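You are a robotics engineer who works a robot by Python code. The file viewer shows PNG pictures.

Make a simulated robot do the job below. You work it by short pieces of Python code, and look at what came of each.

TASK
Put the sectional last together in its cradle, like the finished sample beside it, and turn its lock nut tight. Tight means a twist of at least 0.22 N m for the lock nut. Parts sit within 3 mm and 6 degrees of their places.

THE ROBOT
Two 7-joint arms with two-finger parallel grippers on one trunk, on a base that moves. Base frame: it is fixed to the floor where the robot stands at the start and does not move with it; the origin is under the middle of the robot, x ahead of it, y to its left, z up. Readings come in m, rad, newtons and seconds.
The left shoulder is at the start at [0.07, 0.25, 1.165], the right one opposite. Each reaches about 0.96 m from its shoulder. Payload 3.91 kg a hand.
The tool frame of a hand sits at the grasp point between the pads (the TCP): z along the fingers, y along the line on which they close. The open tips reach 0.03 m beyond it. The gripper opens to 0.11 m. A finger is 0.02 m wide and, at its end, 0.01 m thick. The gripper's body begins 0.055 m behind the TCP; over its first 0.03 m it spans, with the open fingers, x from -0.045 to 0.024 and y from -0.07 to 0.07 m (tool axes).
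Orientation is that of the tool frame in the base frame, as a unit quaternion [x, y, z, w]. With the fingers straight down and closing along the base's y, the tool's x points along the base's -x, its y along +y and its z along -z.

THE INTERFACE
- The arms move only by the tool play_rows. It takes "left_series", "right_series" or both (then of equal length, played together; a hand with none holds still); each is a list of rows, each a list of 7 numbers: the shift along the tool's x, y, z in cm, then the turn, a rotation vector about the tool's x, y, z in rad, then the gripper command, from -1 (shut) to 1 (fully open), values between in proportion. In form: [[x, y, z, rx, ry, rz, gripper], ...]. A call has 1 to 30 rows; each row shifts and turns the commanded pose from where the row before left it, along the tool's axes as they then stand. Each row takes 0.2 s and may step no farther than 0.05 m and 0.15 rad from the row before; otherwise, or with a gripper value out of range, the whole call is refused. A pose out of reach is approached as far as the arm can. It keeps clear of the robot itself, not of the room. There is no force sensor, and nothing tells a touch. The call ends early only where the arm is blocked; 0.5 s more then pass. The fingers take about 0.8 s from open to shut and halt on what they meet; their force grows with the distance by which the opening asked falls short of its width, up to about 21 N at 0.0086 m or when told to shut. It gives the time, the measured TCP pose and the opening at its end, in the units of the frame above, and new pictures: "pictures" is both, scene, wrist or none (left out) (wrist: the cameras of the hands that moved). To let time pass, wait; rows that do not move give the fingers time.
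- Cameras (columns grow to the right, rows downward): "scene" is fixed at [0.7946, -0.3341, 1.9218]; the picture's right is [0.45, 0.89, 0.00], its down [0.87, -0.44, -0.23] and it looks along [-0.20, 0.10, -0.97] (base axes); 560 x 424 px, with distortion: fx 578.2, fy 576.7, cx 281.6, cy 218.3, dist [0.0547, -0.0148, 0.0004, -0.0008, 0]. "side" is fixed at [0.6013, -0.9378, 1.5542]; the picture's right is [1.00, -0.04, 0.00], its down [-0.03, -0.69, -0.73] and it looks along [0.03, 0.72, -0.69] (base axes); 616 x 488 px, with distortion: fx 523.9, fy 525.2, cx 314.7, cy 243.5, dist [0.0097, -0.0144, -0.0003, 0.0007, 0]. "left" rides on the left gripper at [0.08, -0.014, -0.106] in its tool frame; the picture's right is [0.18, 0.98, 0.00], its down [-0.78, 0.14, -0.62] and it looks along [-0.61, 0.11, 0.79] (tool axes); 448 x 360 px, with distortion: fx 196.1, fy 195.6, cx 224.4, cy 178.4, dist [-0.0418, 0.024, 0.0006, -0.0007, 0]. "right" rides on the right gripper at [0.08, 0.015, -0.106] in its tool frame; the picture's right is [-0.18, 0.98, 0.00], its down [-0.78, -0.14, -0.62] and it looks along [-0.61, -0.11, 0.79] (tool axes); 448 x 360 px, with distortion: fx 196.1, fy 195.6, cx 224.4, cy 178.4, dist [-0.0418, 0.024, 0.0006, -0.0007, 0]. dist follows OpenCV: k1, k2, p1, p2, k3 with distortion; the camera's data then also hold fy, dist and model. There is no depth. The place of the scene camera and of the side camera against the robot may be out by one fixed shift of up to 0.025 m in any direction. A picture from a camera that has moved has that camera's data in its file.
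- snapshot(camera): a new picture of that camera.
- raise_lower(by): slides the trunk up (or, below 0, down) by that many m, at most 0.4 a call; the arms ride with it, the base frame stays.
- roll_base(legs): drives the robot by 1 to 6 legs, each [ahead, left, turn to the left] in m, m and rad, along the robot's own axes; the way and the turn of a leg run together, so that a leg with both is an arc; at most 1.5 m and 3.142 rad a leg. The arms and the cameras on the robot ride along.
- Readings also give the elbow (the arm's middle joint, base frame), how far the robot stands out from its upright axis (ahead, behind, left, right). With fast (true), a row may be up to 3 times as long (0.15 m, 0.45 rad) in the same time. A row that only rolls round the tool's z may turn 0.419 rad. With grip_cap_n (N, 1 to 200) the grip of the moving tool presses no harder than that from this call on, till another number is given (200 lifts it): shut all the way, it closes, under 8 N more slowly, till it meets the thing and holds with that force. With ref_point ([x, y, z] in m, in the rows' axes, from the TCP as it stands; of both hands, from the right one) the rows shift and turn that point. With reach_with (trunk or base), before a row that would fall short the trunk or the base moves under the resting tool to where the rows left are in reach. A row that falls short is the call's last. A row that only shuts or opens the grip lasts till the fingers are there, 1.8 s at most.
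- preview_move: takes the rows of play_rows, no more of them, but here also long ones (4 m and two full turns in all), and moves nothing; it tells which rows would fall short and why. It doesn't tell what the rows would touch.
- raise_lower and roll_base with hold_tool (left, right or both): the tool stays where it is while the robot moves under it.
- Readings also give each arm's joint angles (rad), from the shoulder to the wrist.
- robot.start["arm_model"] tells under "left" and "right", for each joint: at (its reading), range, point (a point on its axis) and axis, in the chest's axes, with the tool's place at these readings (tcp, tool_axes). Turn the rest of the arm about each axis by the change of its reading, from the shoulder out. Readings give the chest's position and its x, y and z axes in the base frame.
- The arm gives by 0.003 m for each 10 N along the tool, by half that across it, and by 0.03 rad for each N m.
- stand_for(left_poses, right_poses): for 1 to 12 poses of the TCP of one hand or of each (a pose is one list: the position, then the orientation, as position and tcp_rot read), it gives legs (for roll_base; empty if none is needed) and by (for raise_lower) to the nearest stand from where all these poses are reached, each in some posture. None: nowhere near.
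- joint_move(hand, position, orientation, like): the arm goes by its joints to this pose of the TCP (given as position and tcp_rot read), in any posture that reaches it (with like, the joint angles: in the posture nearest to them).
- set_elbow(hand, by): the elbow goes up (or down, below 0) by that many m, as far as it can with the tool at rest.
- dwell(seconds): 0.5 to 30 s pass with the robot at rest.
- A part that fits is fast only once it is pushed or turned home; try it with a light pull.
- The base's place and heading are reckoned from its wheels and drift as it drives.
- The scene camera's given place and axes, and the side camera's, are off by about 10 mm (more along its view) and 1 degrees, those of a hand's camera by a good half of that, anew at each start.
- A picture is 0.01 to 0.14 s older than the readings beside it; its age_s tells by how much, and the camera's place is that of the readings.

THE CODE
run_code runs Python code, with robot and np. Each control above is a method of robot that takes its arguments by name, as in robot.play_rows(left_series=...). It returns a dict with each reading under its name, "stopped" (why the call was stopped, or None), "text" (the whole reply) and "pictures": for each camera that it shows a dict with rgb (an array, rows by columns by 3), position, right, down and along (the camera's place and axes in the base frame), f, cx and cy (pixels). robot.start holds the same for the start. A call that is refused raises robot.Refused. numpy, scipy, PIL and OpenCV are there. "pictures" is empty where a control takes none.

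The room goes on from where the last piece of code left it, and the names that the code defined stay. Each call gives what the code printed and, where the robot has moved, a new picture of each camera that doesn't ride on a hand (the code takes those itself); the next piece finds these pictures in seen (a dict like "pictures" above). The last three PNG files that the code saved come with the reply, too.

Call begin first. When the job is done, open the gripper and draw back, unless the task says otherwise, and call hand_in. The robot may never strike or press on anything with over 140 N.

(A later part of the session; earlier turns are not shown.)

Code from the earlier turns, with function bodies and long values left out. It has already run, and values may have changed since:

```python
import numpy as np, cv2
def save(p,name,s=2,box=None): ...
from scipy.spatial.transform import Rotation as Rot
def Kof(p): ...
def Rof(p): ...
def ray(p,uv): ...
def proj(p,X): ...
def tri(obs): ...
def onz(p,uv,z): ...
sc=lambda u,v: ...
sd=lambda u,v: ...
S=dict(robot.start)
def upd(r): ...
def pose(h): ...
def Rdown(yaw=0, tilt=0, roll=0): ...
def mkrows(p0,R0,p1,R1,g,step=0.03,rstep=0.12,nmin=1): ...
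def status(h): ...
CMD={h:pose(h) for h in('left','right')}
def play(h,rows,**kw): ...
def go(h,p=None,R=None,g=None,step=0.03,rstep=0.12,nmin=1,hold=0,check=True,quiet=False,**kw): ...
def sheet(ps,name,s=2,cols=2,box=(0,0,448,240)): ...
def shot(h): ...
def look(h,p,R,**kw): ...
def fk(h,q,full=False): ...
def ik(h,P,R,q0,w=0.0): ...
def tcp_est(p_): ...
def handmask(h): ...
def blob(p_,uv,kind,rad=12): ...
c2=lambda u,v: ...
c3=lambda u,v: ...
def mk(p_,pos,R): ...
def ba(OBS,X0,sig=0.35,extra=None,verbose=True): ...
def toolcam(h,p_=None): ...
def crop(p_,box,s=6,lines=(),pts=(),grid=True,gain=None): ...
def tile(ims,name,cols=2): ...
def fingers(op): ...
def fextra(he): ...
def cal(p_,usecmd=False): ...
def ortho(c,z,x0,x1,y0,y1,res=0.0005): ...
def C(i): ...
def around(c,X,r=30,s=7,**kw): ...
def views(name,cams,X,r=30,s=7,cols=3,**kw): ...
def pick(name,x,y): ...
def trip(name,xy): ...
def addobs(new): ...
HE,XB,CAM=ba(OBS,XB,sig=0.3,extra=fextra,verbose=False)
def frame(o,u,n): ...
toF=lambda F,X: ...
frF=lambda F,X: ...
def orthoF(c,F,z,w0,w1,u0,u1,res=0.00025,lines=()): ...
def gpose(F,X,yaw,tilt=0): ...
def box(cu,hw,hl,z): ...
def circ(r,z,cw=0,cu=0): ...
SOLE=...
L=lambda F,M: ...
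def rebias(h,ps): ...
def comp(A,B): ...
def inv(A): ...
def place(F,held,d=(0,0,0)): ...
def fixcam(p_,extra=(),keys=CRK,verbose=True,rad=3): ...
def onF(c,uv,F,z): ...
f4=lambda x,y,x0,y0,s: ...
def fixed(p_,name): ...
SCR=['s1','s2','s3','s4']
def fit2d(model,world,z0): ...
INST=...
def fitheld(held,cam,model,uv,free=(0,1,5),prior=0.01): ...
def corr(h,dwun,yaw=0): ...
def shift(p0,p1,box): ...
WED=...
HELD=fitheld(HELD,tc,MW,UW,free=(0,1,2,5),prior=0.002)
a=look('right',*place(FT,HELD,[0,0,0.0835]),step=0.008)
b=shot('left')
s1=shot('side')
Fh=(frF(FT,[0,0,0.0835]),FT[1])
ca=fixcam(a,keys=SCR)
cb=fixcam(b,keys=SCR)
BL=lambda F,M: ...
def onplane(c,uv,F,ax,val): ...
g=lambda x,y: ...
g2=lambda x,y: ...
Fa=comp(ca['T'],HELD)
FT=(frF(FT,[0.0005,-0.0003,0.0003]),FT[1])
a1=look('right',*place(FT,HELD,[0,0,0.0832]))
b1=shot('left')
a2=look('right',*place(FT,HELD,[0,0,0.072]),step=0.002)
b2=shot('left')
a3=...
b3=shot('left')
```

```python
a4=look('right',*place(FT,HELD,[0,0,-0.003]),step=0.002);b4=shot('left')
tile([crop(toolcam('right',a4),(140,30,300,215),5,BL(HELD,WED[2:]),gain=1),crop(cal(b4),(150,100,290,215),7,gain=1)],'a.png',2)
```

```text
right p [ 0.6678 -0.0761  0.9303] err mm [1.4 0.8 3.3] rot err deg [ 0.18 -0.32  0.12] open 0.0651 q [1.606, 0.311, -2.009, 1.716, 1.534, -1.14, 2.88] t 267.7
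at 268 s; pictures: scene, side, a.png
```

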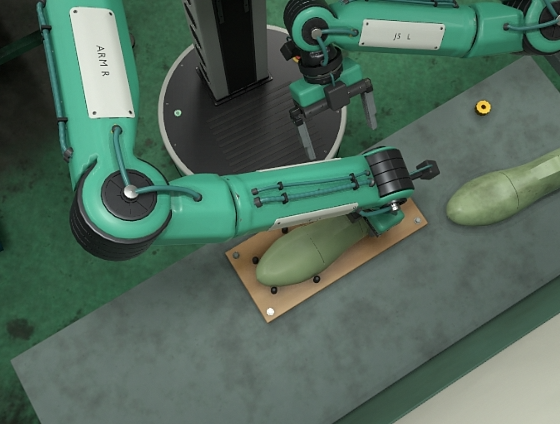

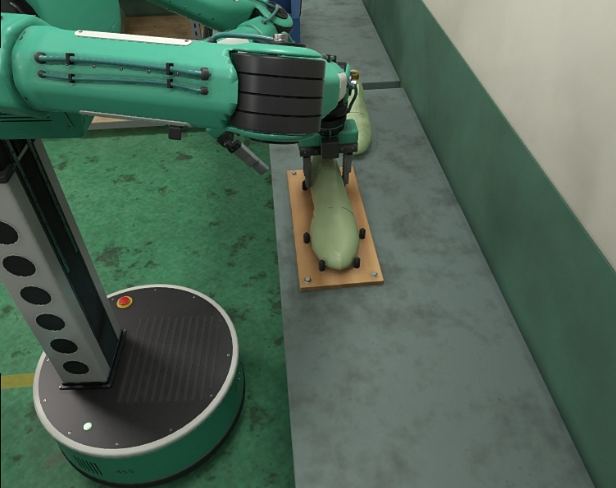

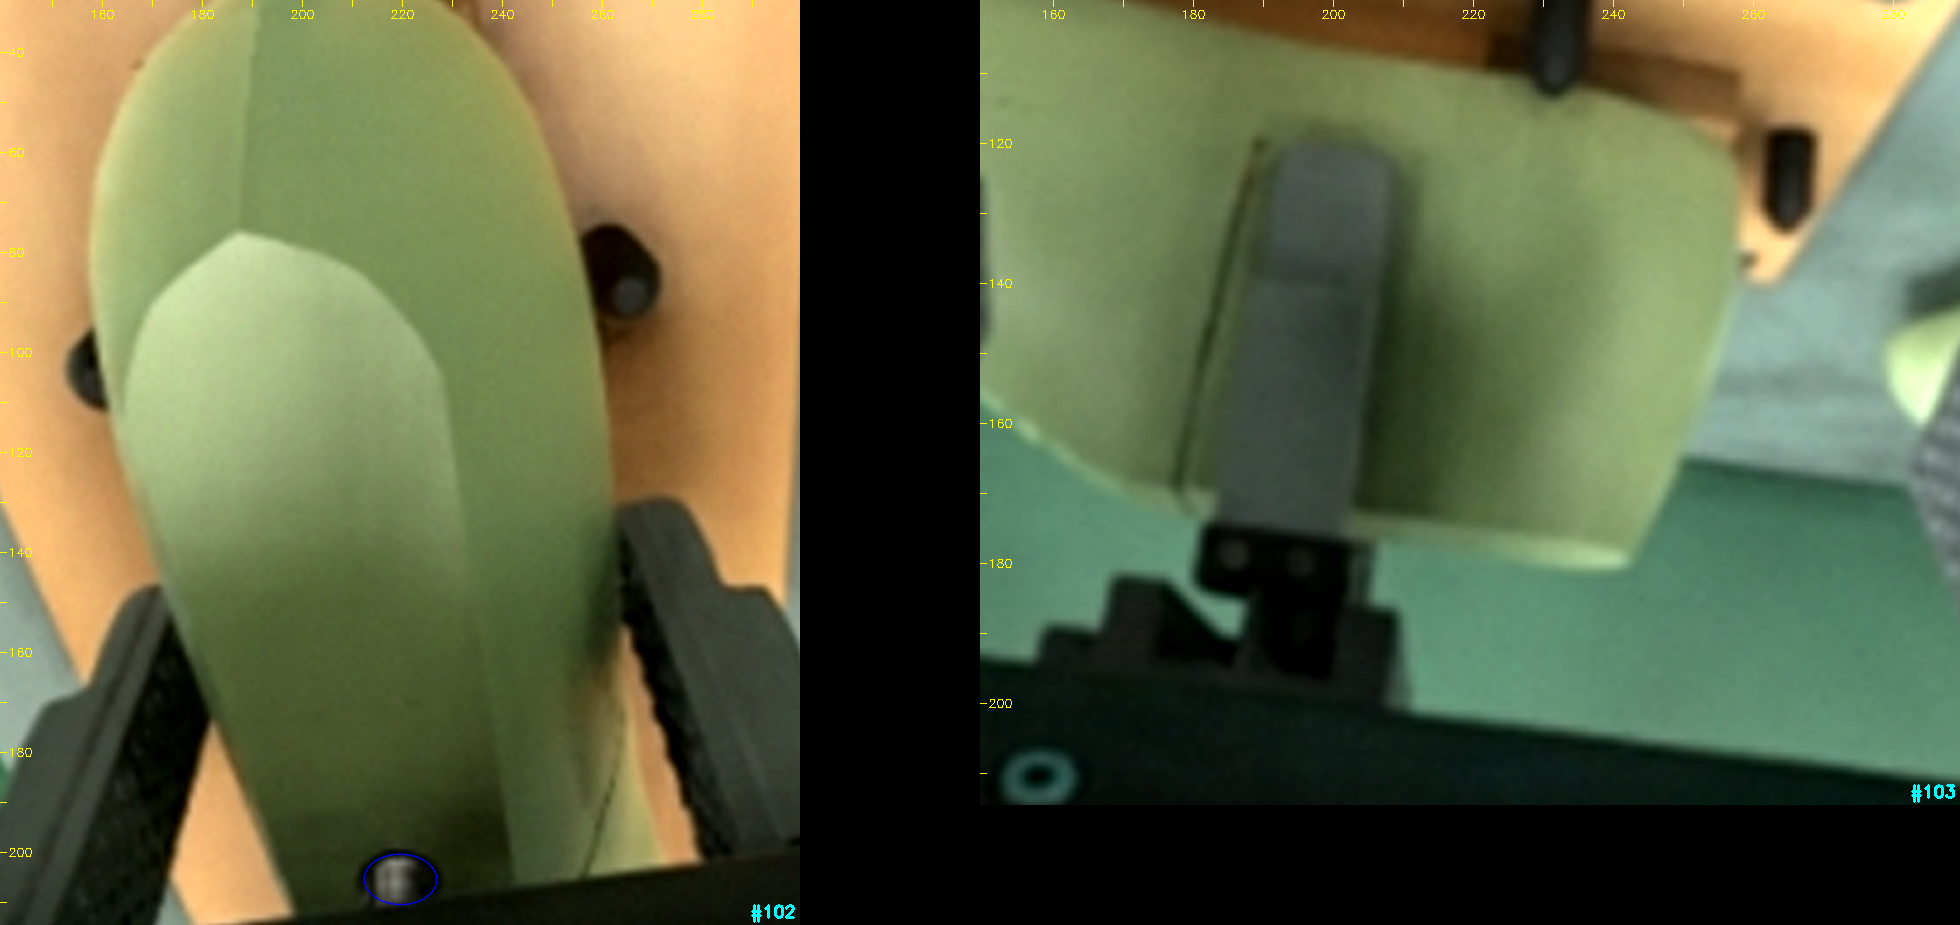

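```python
go('right',*place(FT,HELD,[0,0,0.0]),step=0.002,hold=1)
go('right',g=0.55,hold=2);go('right',g=0.8)
go('right',CMD['right'][0]+[0,0,0.11],None,step=0.02);b5=shot('left')
go('right',[0.68,-0.22,1.08],Rdown(0),g=1)
go('left',[0.54,0.12,1.0],Rdown(0,-5))
N=[look('left',[0.605,0.235,0.95],Rdown(0,0))]
N.append(look('left',[0.57,0.22,0.92],Rdown(0,-20)))
nt,e=tri([(C(14),c3(789,199)),(C(22),c2(633,192)),(C(31),sc(1450,320))]);print(nt,e)
views('a.png',[cal(p_) for p_ in N]+[C(14),C(26)],nt-[0,0,.005],30,8,4)
sn,e=tri([(C(15),c3(794,508)),(C(16),c3(905,406)),(C(17),c3(1310,519))]);print(sn,e)
views('b.png',[C(15),C(16),C(17),C(32)],sn-[0,0,.005],20,11,4)
tile([crop(cal(b5),(150,100,290,215),8,gain=1)],'c.png',1)
```

```text
right p [ 0.6676 -0.0761  0.9307] err mm [1.2 0.8 0.7] rot err deg [0.07 0.25 0.19] open 0.0651 q [1.607, 0.312, -2.005, 1.714, 1.545, -1.143, 2.875] t 269.0
right p [ 0.666  -0.0761  0.9324] err mm [-0.4  0.8  2.4] rot err deg [0.15 0.33 0.19] open 0.0849 q [1.606, 0.311, -2.005, 1.714, 1.545, -1.145, 2.875] t 270.0
right p [ 0.6659 -0.0766  0.9326] err mm [-0.5  0.3  2.6] rot err deg [ 0.08  0.08 -0.21] open 0.0991 q [1.607, 0.311, -2.005, 1.716, 1.541, -1.145, 2.883] t 270.6
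right p [ 0.6679 -0.0774  1.0396] err mm [ 1.5 -0.5 -0.4] rot err deg [ 0.08  0.08 -0.21] open 0.0991 q [1.77, 0.36, -1.89, 1.787, 1.703, -1.29, 2.859] t 272.6
right p [ 0.6811 -0.221   1.08  ] err mm [ 1.1 -1.   0. ] rot err deg [ 0.11  0.   -0.23] open 0.1099 q [1.805, 0.707, -1.843, 1.895, 1.7, -1.4, 1.155] t 276.4
left p [0.5378 0.1221 1.0005] err mm [-2.2  2.1  0.5] rot err deg [-0.44  0.07 -0.36] open 0.11 q [1.175, 0.853, -1.384, 2.351, 1.218, -1.649, 1.445] t 278.3
left p [0.605  0.2351 0.95  ] err mm [0.  0.1 0. ] rot err deg [ 0.11  0.11 -0.34] open 0.11 q [1.124, 1.063, -1.393, 2.094, 1.276, -1.494, 1.018] t 280.0
left p [0.5705 0.2201 0.9195] err mm [ 0.5  0.1 -0.5] rot err deg [ 0.04  0.3  -0.23] open 0.11 q [0.983, 1.14, -1.473, 2.321, 0.754, -1.307, 1.272] t 281.3
[0.5824 0.2465 0.8637] [0.0002, 0.0009, 0.001]
[0.7508 0.2944 0.9568] [0.0003, 0.0002, 0.0002]
at 281 s; pictures: scene, side, a.png, b.png, c.png
```

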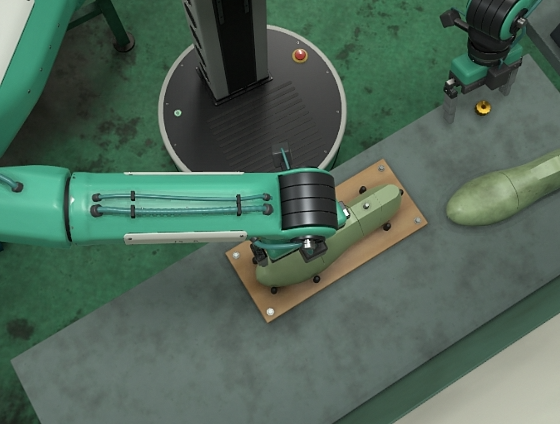

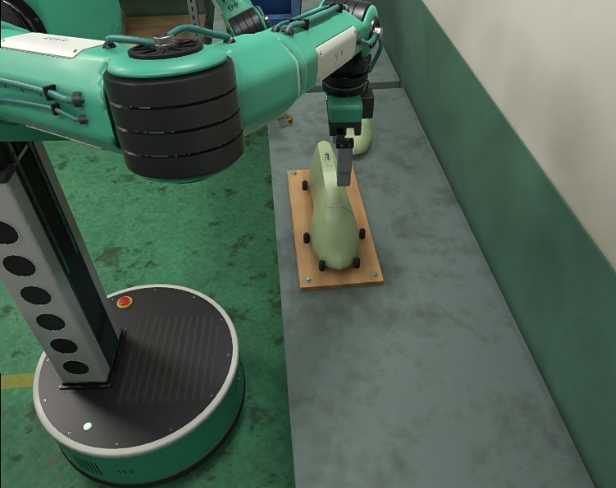

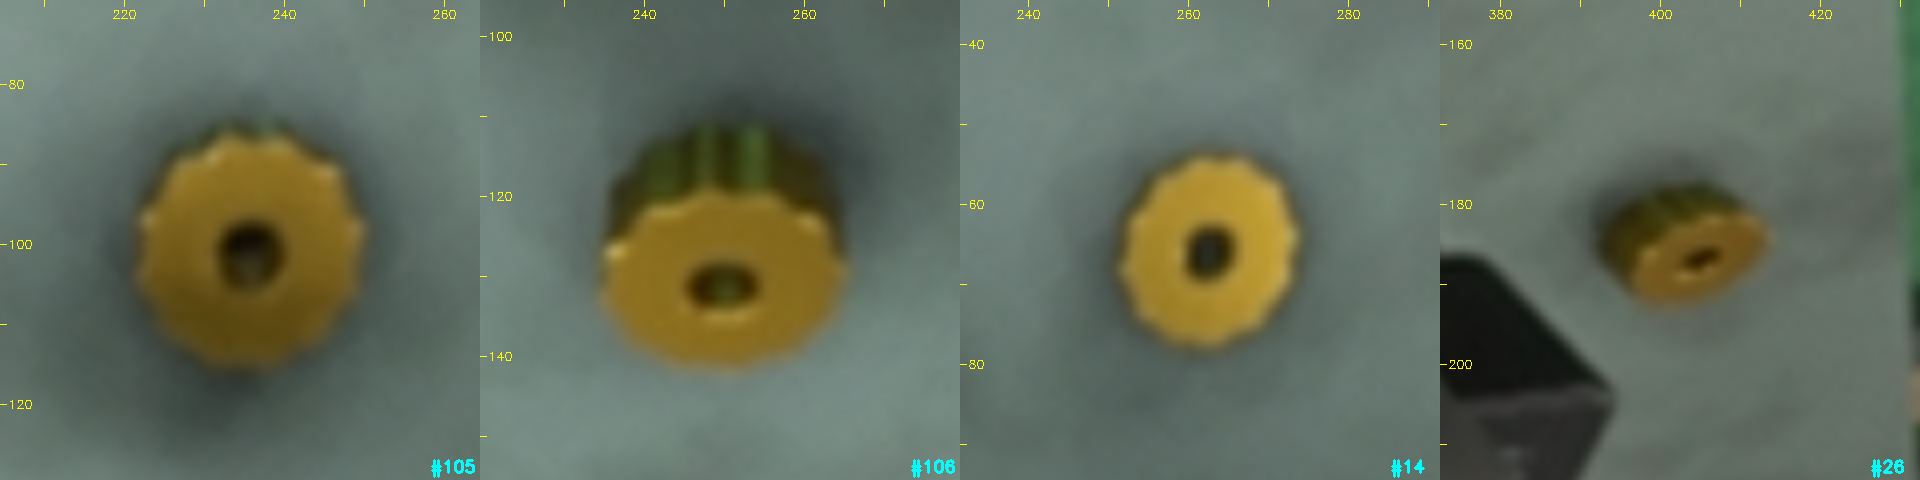

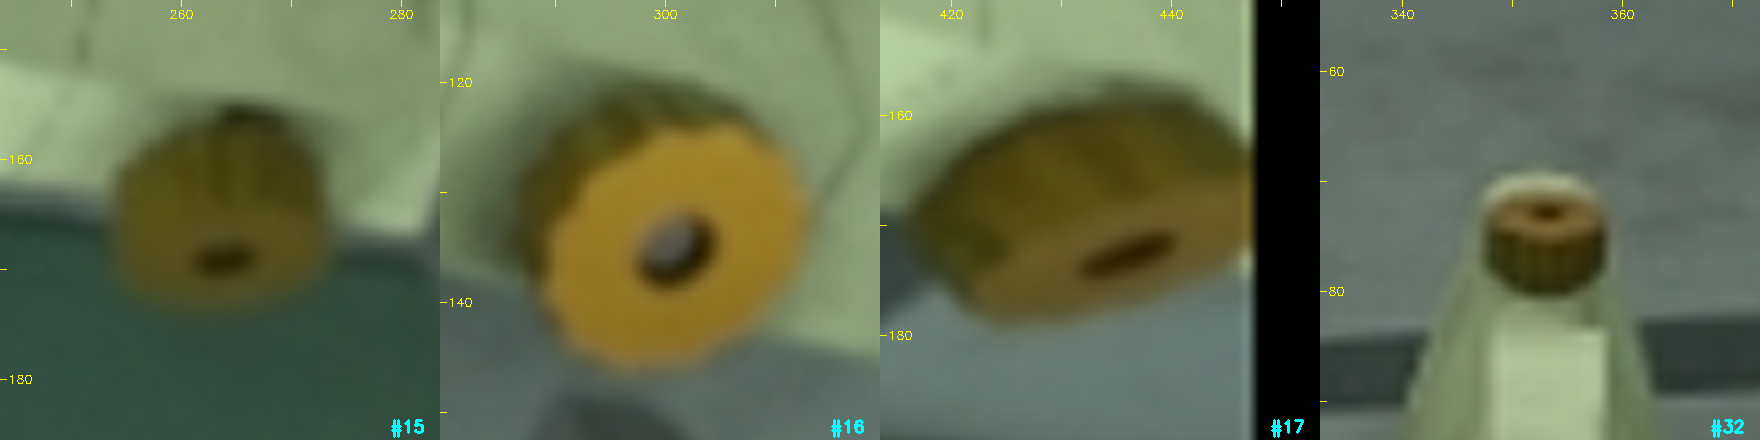

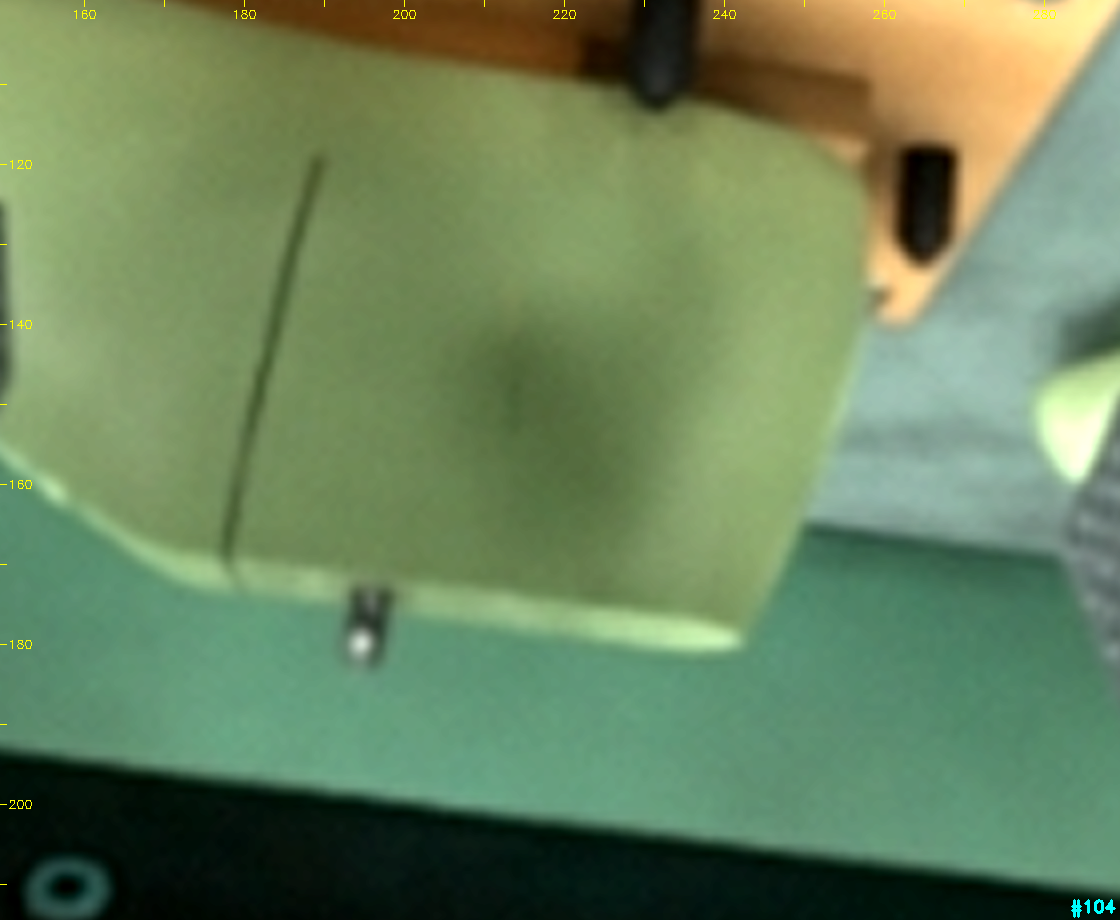

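```python
nt,e=trip('a.png',[(251,257),(723,286),(1210,253),(1702,260)]);print(nt,e)
FN=(np.array([nt[0],nt[1],0.851]),Rot.identity());hN=nt[2]-0.851
views('a.png',[cal(p_) for p_ in N],nt-[0,0,.005],25,14,2,lines=L(FN,[circ(.014,hN),circ(.014,0),circ(.004,hN)]))
for h,q0 in(('right',[1.5,-.1,-1.9,1.3,1.5,-1.3,1.5]),('left',S['left_joint angles'])):
    for P in([0.582,0.2465,0.883],[0.582,0.2465,1.0],[0.666,-0.077,0.99]): print(h,P,ik(h,np.array(P),Rdown(0),np.array(q0)))
```

```text
[0.5822 0.2466 0.8652] [0.0001, 0.0001, 0.0001, 0.0001]
right [0.582, 0.2465, 0.883] (array([ 1.103 , -0.4014, -1.5709,  1.0451,  1.1055, -1.5034,  1.4596]), np.float64(0.059154447678400446), np.float64(3.8452574457892297e-13))
right [0.582, 0.2465, 1.0] (array([ 1.3754, -0.4014, -1.571 ,  1.147 ,  1.3752, -1.5624,  1.5487]), np.float64(0.016950454371965126), np.float64(3.1530333899354446e-13))
right [0.666, -0.077, 0.99] (array([ 1.6222,  0.3626, -1.8577,  1.7559,  1.569 , -1.297 ,  1.3864]), np.float64(2.528806664501503e-06), np.float64(0.7079300974841221))
left [0.582, 0.2465, 0.883] (array([ 1.0051,  1.0776, -1.4525,  2.0653,  1.1508, -1.3655,  1.0161]), np.float64(3.0280829953211107e-06), np.float64(0.4479457433229319))
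left [0.582, 0.2465, 1.0] (array([ 1.1692,  1.1308, -1.3304,  2.1829,  1.3609, -1.5653,  1.0325]), np.float64(3.5069752793989676e-06), np.float64(0.33040659668775874))
left [0.666, -0.077, 0.99] (array([ 1.2187,  0.2442, -1.3643,  1.6638,  1.2381, -1.7136,  1.3603]), np.float64(5.636818736552184e-06), np.float64(0.29357567869812917))
at 281 s; pictures: a.png
```

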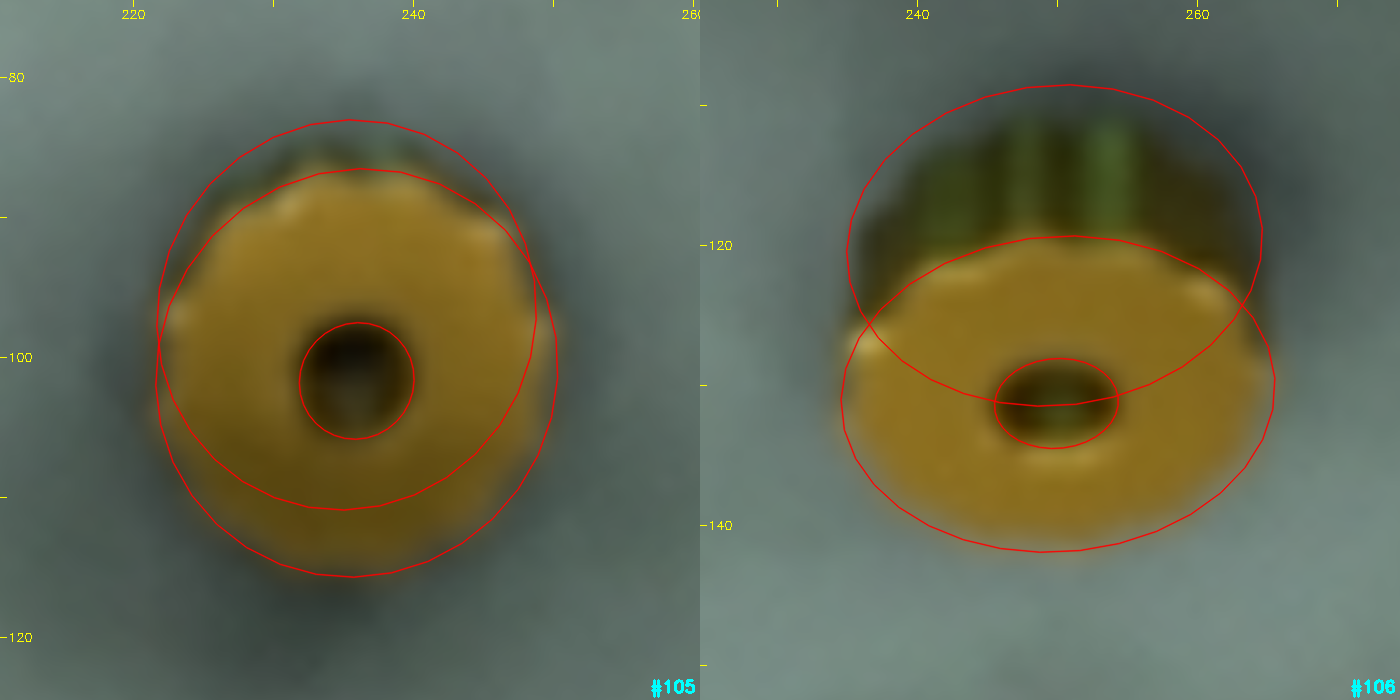

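```python
c0=cal(N[0]);lob=[onF(*pick('a.png',*a),FN,hN) for a in[(313,165),(405,165),(497,228),(555,320),(162,312),(158,420)]]
ang=np.degrees([np.arctan2(l[1],l[0]) for l in lob]);print(ang,ang%30)
a0=np.degrees(np.angle(np.exp(1j*np.radians(ang*12)).mean()))/12;yw=(a0+15+15)%30-15;print('yaw',yw)
NUT=[circ(.014,hN),circ(.004,hN)]
CMD['left']=(CMD['left'][0]+[0.0001,0.0002,0],Rot.from_euler('z',-0.3,degrees=True)*CMD['left'][1])
a=look('left',[nt[0],nt[1],0.925],Rdown(yw),g=-0.1)
b=look('left',[nt[0],nt[1],0.8840],Rdown(yw),step=0.008)
tile([crop(toolcam('left',b),(175,110,275,185),9,L(comp(inv(CMD['left']),FN),NUT),gain=1)],'a.png',1)
```

```text
[-156.5166  179.1256  148.2255  117.2398  -99.016   -68.9078] [23.4834 29.1256 28.2255 27.2398 20.984  21.0922]
yaw 10.0517560693524
left p [0.5813 0.2475 0.9248] err mm [-0.9  0.9 -0.2] rot err deg [-0.12  0.1   0.27] open 0.049 q [1.051, 1.114, -1.401, 2.129, 1.218, -1.436, 1.201] t 283.0
left p [0.5801 0.2473 0.8847] err mm [-2.1  0.7  0.7] rot err deg [-0.11 -0.01  0.27] open 0.049 q [0.986, 1.091, -1.429, 2.084, 1.147, -1.37, 1.196] t 284.8
at 285 s; pictures: scene, side, a.png
```

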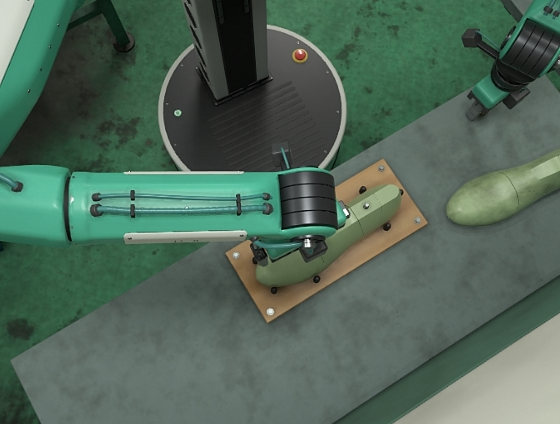

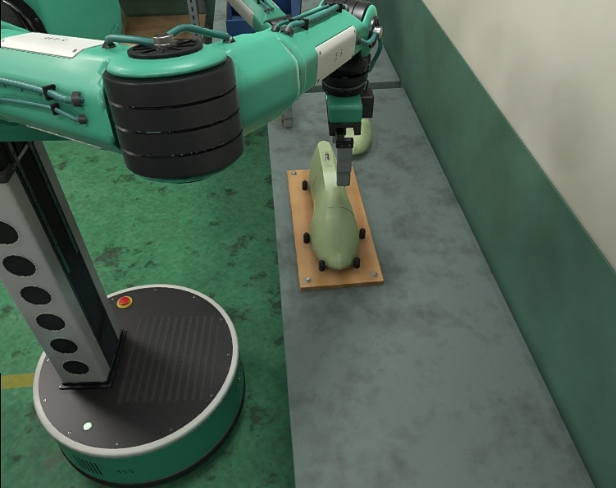

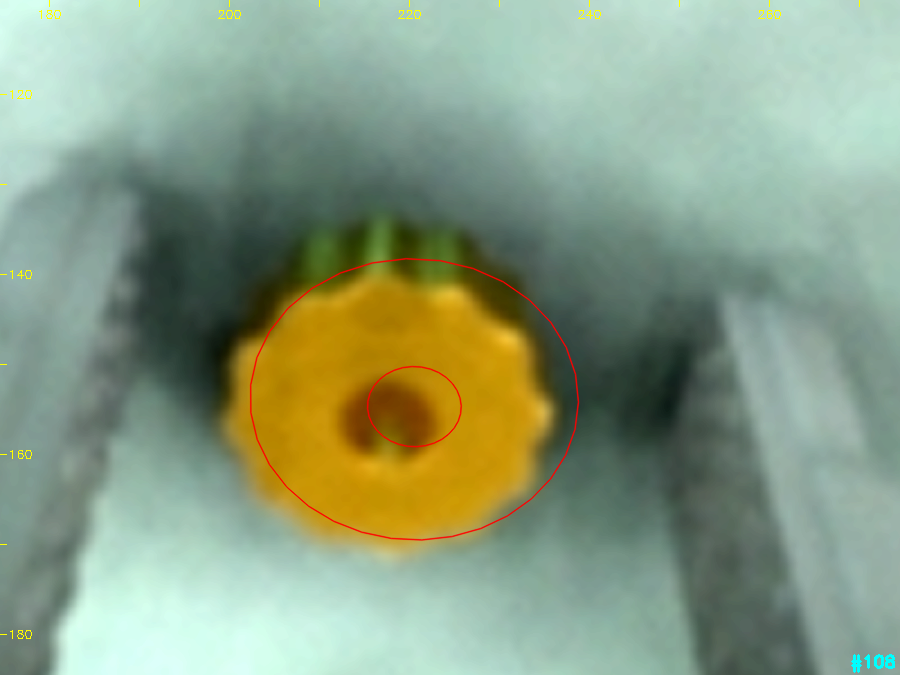

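```python
I0=(np.zeros(3),Rot.identity())
def nut_tool(p_,uv,z): return onF(toolcam(p_['hand'],p_),np.array(uv),I0,z)
d=nut_tool(b,f4(389,421,175,110,9),0.0193);print(d*1000)
dw=CMD['left'][1].apply([d[0],d[1],0]);CMD['left']=(CMD['left'][0]-dw,CMD['left'][1])
b=look('left',[nt[0],nt[1],0.8832],Rdown(yw))
go('left',g=-0.38,hold=1,quiet=True);go('left',g=-1,hold=2)
c=look('left',CMD['left'][0]+[0,0,0.04],None,step=0.01)
NT=[circ(.014,0.0185),circ(.004,0.0185)]
tile([crop(toolcam('left',p_),(175,110,275,185),9,NT,gain=1) for p_ in(b,c)],'a.png',2)
```

```text
[-2.1078 -1.821  19.3   ]
left p [0.5843 0.248  0.8843] err mm [2.1 1.4 1.1] rot err deg [-0.11 -0.01  0.27] open 0.049 q [1.018, 1.087, -1.457, 2.077, 1.155, -1.365, 1.199] t 286.0
left p [0.5831 0.2466 0.8849] err mm [ 0.9 -0.   1.7] rot err deg [-0.12  0.1   0.27] open 0.0266 q [1.016, 1.087, -1.457, 2.079, 1.159, -1.365, 1.199] t 287.8
left p [0.5811 0.2442 0.9232] err mm [-1.1 -2.4  0. ] rot err deg [-0.12  0.1   0.27] open 0.0266 q [1.063, 1.107, -1.414, 2.129, 1.222, -1.435, 1.208] t 289.5
at 290 s; pictures: scene, side, a.png
```

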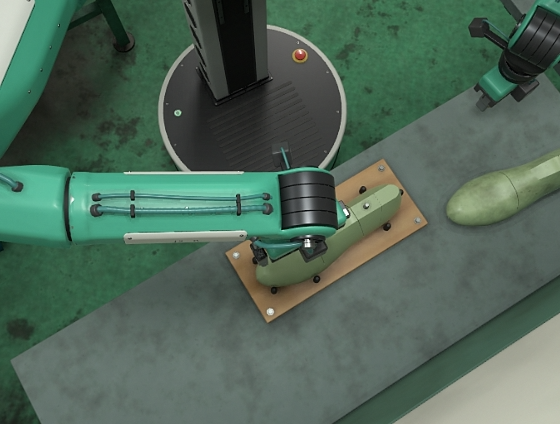

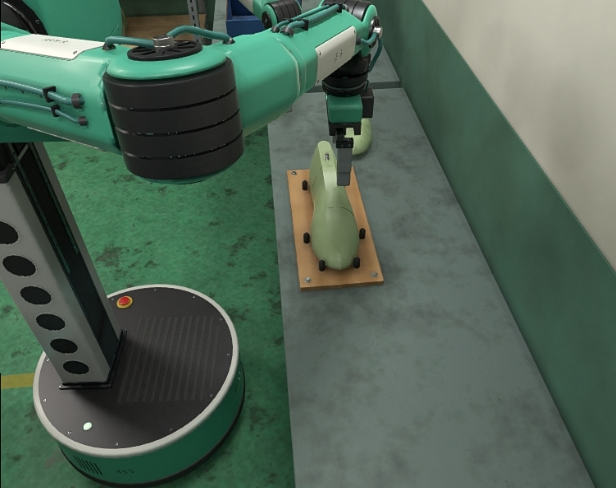

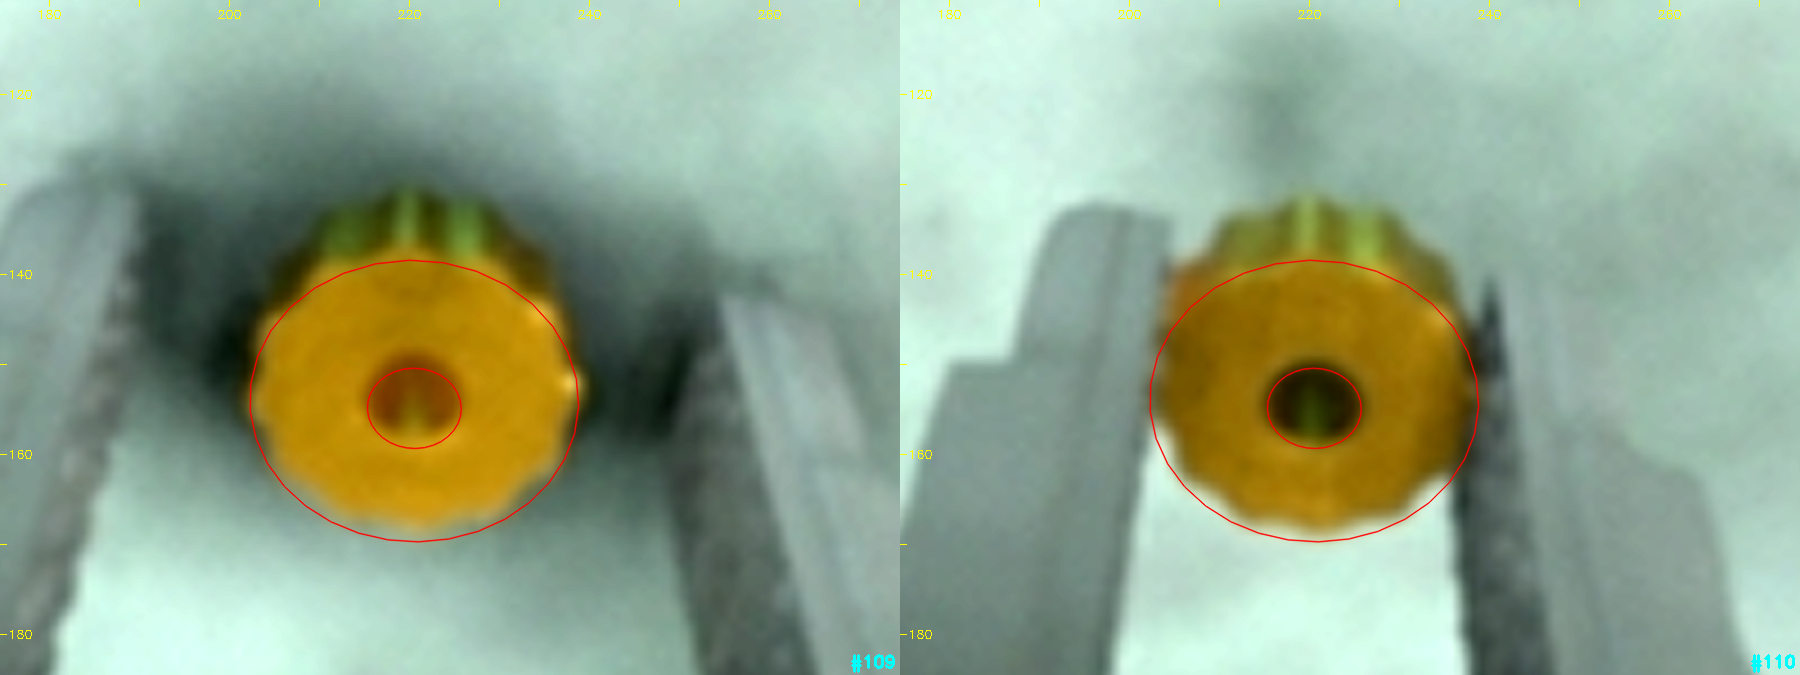

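```python
go('left',[0.59,0.22,1.07],None,step=0.025)
go('right',[0.57,-0.16,1.02],Rdown(5,-15))
go('right',[0.535,-0.11,0.965],Rdown(10,-45))
ST=frF(FT,[0,0,0.0775]);print(ST)
go('left',[0.65,0.02,1.06],Rdown(50),step=0.025)
go('left',[ST[0],ST[1],1.04],Rdown(82),step=0.02)
a=look('left',[ST[0],ST[1],ST[2]+0.038],Rdown(82),step=0.008);b=shot('right')
ca=fixcam(a,keys=SCR);cb=fixcam(b,keys=SCR)
NT=[circ(.014,0.019,0.0003),circ(.004,0.019,.0003),circ(.014,0.030,0.0003)]
tile([crop(ca,(175,95,275,185),9,L(FT,[circ(.003,.0775),circ(.004,.064)]+INST[2:])+BL(ca['T'],NT[:2]),gain=1),crop(cb,(180,120,280,210),9,L(FT,[circ(.003,.0775),circ(.004,.064)]+WED[:1])+BL(CMD['left'],NT),gain=1)],'a.png',2)
```

```text
left p [0.5916 0.2197 1.0709] err mm [ 1.6 -0.3  0.9] rot err deg [-0.12  0.1   0.27] open 0.0266 q [1.314, 1.063, -1.269, 2.197, 1.515, -1.703, 1.293] t 291.2
right p [ 0.57   -0.1601  1.0204] err mm [ 0.  -0.1  0.4] rot err deg [-0.08  0.05 -0.04] open 0.1099 q [1.733, 0.625, -1.943, 2.307, 1.206, -1.292, 1.662] t 293.2
right p [ 0.535  -0.1092  0.9646] err mm [ 0.   0.8 -0.4] rot err deg [-0.04  0.05 -0.33] open 0.1099 q [1.513, 0.372, -2.14, 2.431, 0.363, -1.618, 2.096] t 294.8
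[ 0.6662 -0.0779  0.9734]
left p [0.652  0.0196 1.0596] err mm [ 2.  -0.4 -0.4] rot err deg [0.06 0.15 0.16] open 0.0266 q [1.34, 0.494, -1.332, 1.897, 1.415, -1.756, 2.241] t 297.2
left p [ 0.6694 -0.0764  1.0417] err mm [3.2 1.5 1.7] rot err deg [0.1  0.24 0.3 ] open 0.0266 q [1.321, 0.248, -1.349, 1.689, 1.346, -1.754, 2.829] t 299.5
left p [ 0.6683 -0.0794  1.0109] err mm [ 2.1 -1.5 -0.5] rot err deg [0.1  0.24 0.3 ] open 0.0266 q [1.279, 0.25, -1.375, 1.682, 1.302, -1.719, 2.82] t 300.9
no marks
# 112 d [-0.4  2.7  0.2  0.2  0.   0.2] {'s4': [0.1, 0.0]} true-cmd mm [0.2 2.8 1.1]
at 301 s; pictures: scene, side, a.png
```

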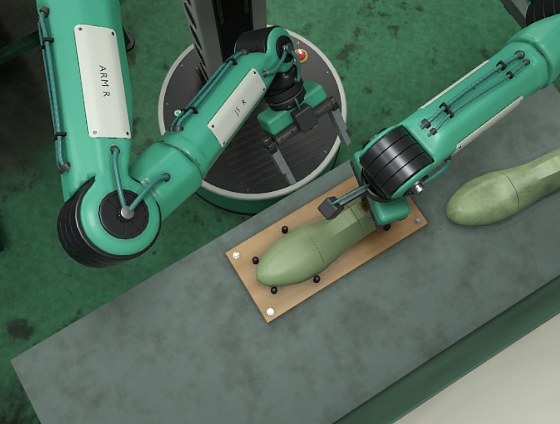

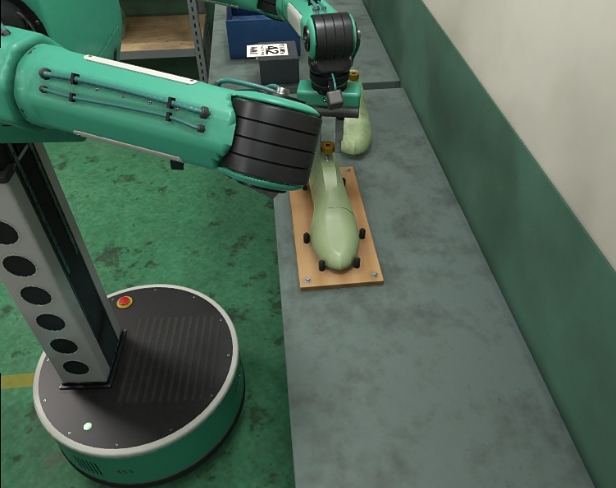

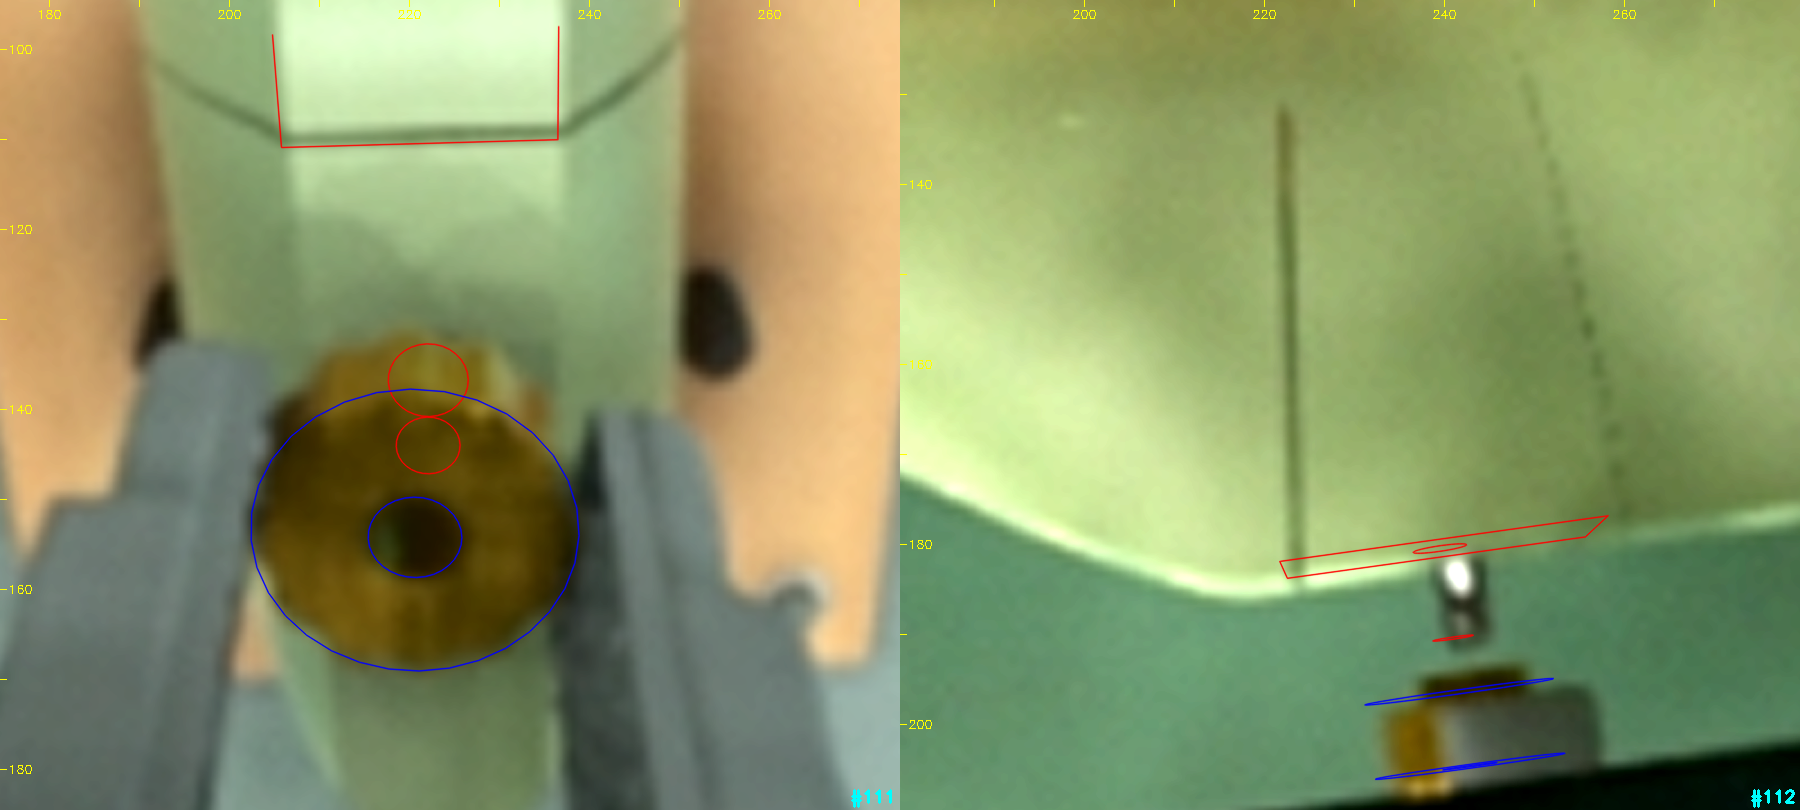

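```python
g=lambda x,y:f4(x,y,175,95,9)
m=(onF(ca,g(288,141),FT,.064)+onF(ca,g(565,134),FT,.064))/2;print('wedge front mid',m*1000,'tcp',toF(FT,ca['T'][0])*1000)
a2=look('left',[ST[0],ST[1],ST[2]+0.068],Rdown(82),step=0.008)
tile([crop(cal(a2),(190,85,260,175),11,L(FT,[circ(.003,.0775),circ(.004,.064)]+INST[2:]),gain=1)],'a.png',1)
```

```text
wedge front mid [ -0.6919 -24.5004  64.    ] tcp [  1.2198  -0.9086 114.8956]
left p [ 0.6684 -0.0772  1.0424] err mm [2.2 0.7 1. ] rot err deg [0.1  0.24 0.3 ] open 0.0266 q [1.314, 0.244, -1.339, 1.691, 1.34, -1.763, 2.829] t 302.4
at 302 s; pictures: scene, side, a.png
```

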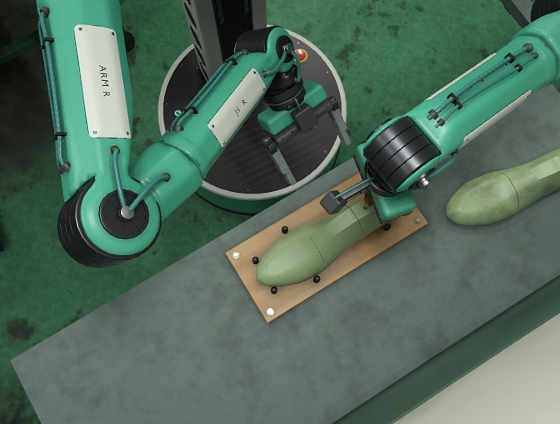

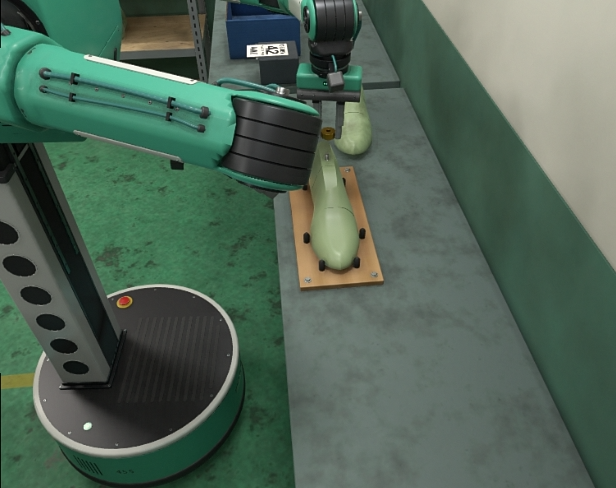

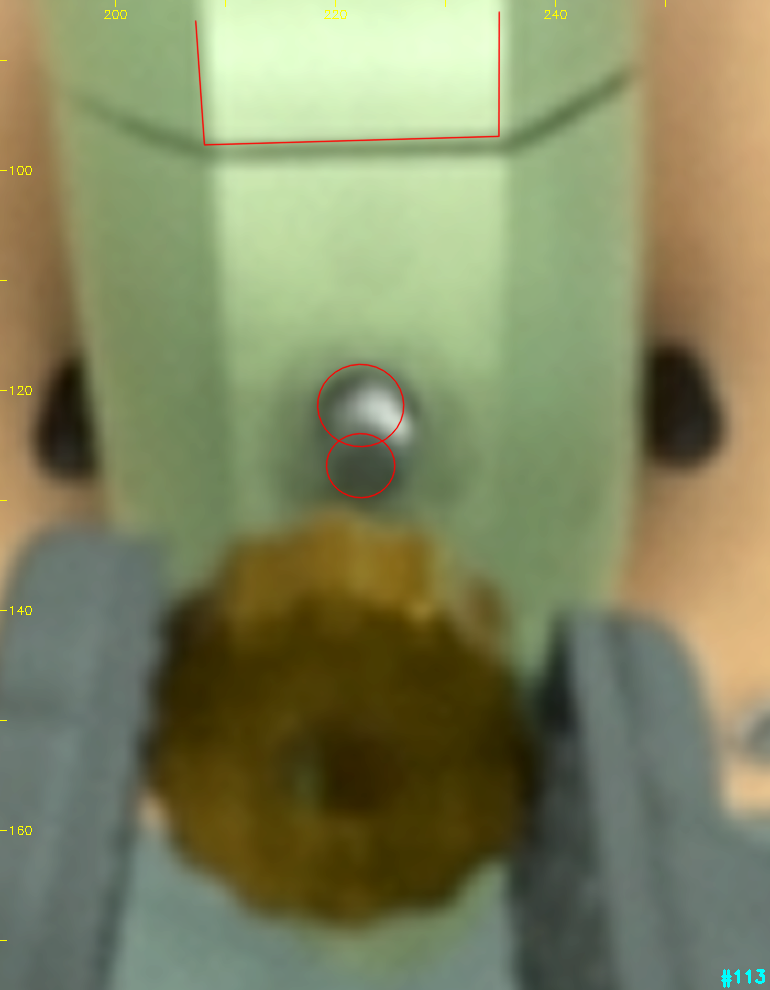

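```python
corr('left',[2.0,0.1,0],0.3)
a=look('left',[ST[0],ST[1],ST[2]+0.036],Rdown(82),step=0.008);b=shot('right');s1=shot('side')
def cmdcam(p_): 
    P,R=p_['cmd'];t,Rc=HE[p_['hand']];q=mk(p_,P+R.apply(t),R*Rc);q['T']=(P,R);return q
tile([crop(cmdcam(a),(185,95,260,175),9,L(FT,INST[2:])+BL(a['cmd'],NT[:2]),gain=1),crop(cal(b),(222,172,267,210),16,gain=1),crop(fixed(s1,'side'),(312,135,344,175),14,gain=1)],'a.png',2)
```

```text
left p [ 0.6675 -0.0795  1.0098] err mm [ 1.3 -1.6  0.4] rot err deg [ 0.1   0.24 -0.35] open 0.0266 q [1.274, 0.25, -1.379, 1.682, 1.297, -1.714, 2.812] t 304.1
at 304 s; pictures: scene, side, a.png
```

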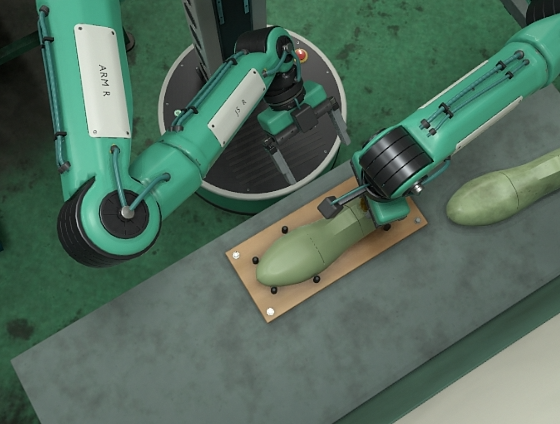

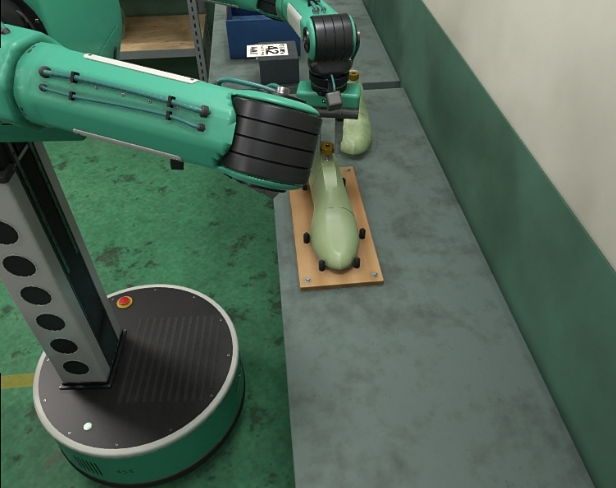

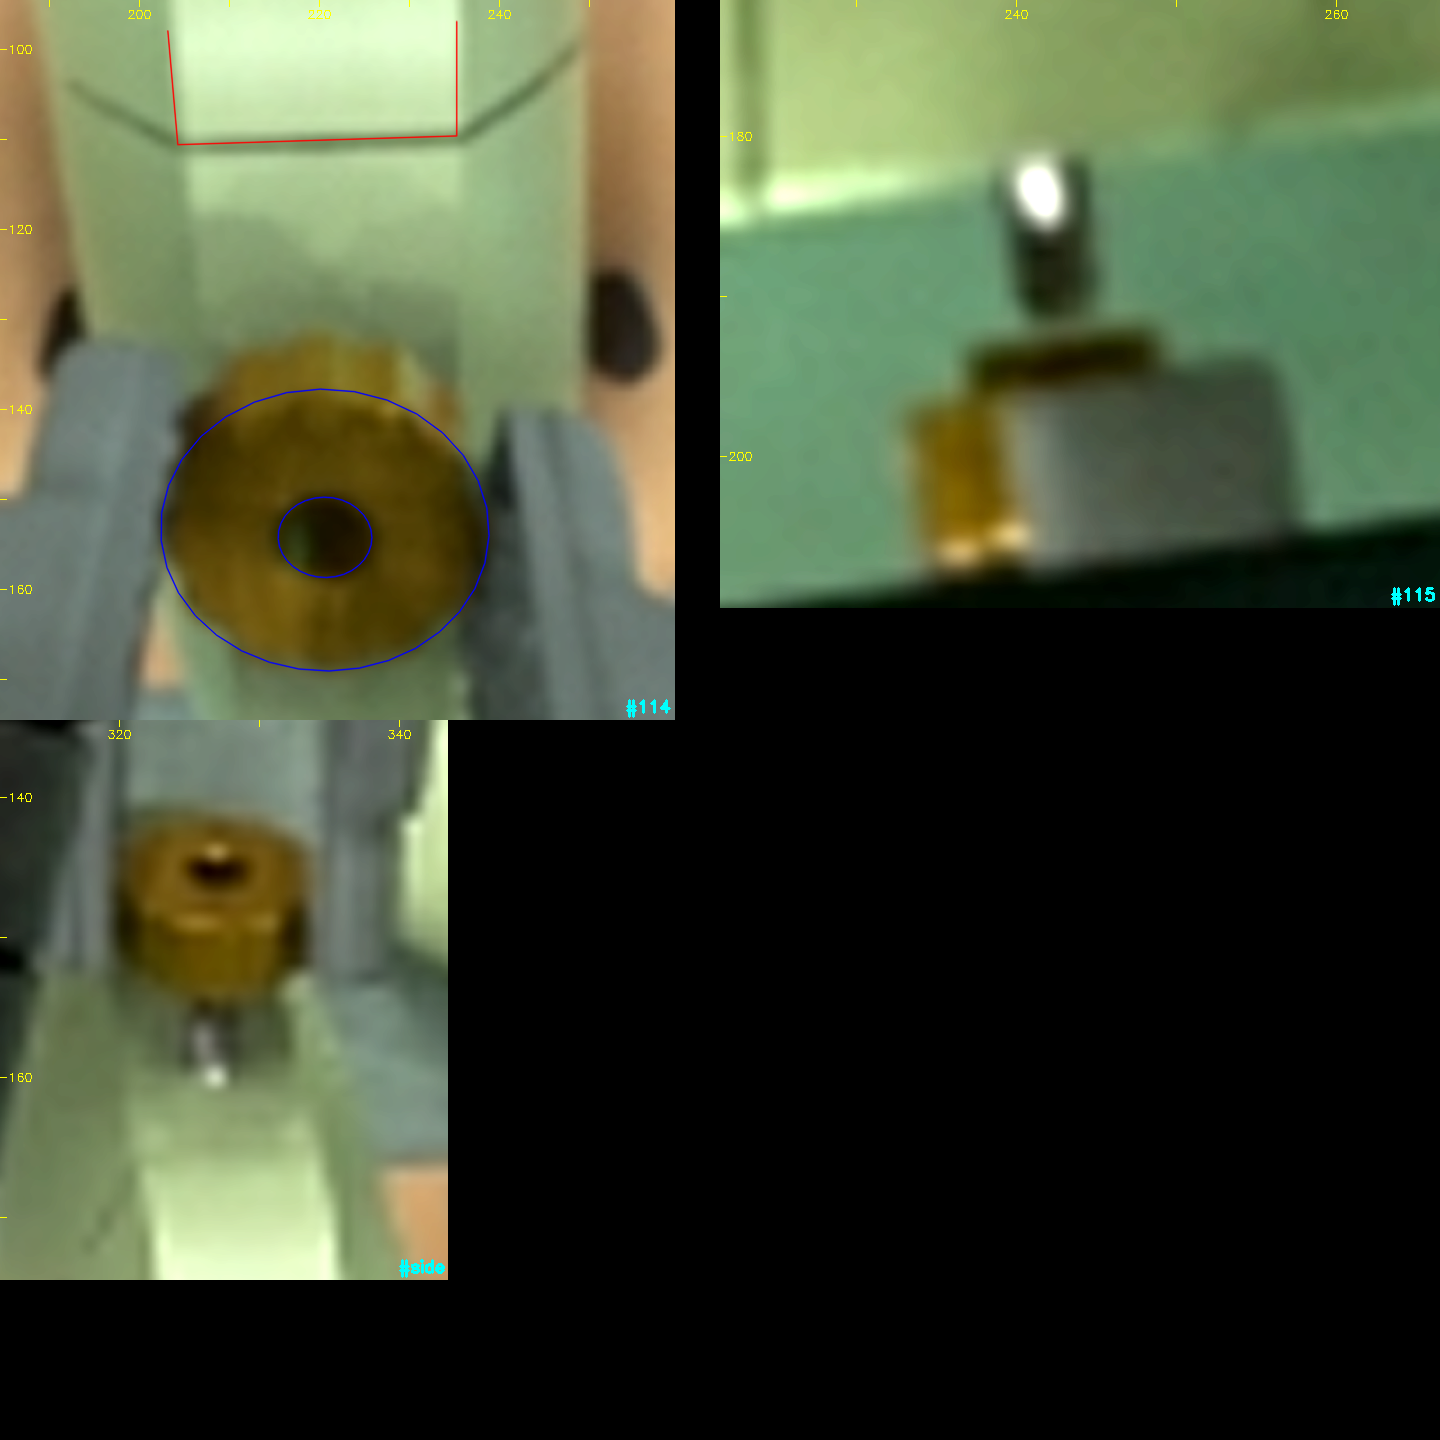

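```python
corr('left',[0.3,0.3,0],0)
ims=[];RB=[b]
for dz in(0.033,0.030,0.027):
    go('left',[ST[0],ST[1],ST[2]+dz],Rdown(82),step=0.001,hold=2);RB.append(shot('right'))
a=shot('left')
tile([crop(cal(p_),(222,172,267,210),10,gain=1) for p_ in RB]+[crop(toolcam('left',a),(195,125,245,175),8,[(l,(0,0,255)) for l in NT[:2]],gain=1)],'a.png',4)
```

```text
left p [ 0.6666 -0.0781  1.0056] err mm [ 0.4 -0.2 -0.8] rot err deg [ 0.18  0.31 -0.28] open 0.0266 q [1.271, 0.25, -1.382, 1.682, 1.293, -1.712, 2.813] t 305.4
left p [ 0.6665 -0.0787  1.0024] err mm [ 0.3 -0.8 -1. ] rot err deg [ 0.02  0.32 -0.19] open 0.0266 q [1.265, 0.25, -1.384, 1.681, 1.288, -1.707, 2.81] t 306.7
left p [ 0.6655 -0.079   1.0002] err mm [-0.7 -1.1 -0.2] rot err deg [ 0.11  0.4  -0.28] open 0.0267 q [1.262, 0.248, -1.388, 1.679, 1.283, -1.705, 2.81] t 307.8
at 308 s; pictures: scene, side, a.png
```

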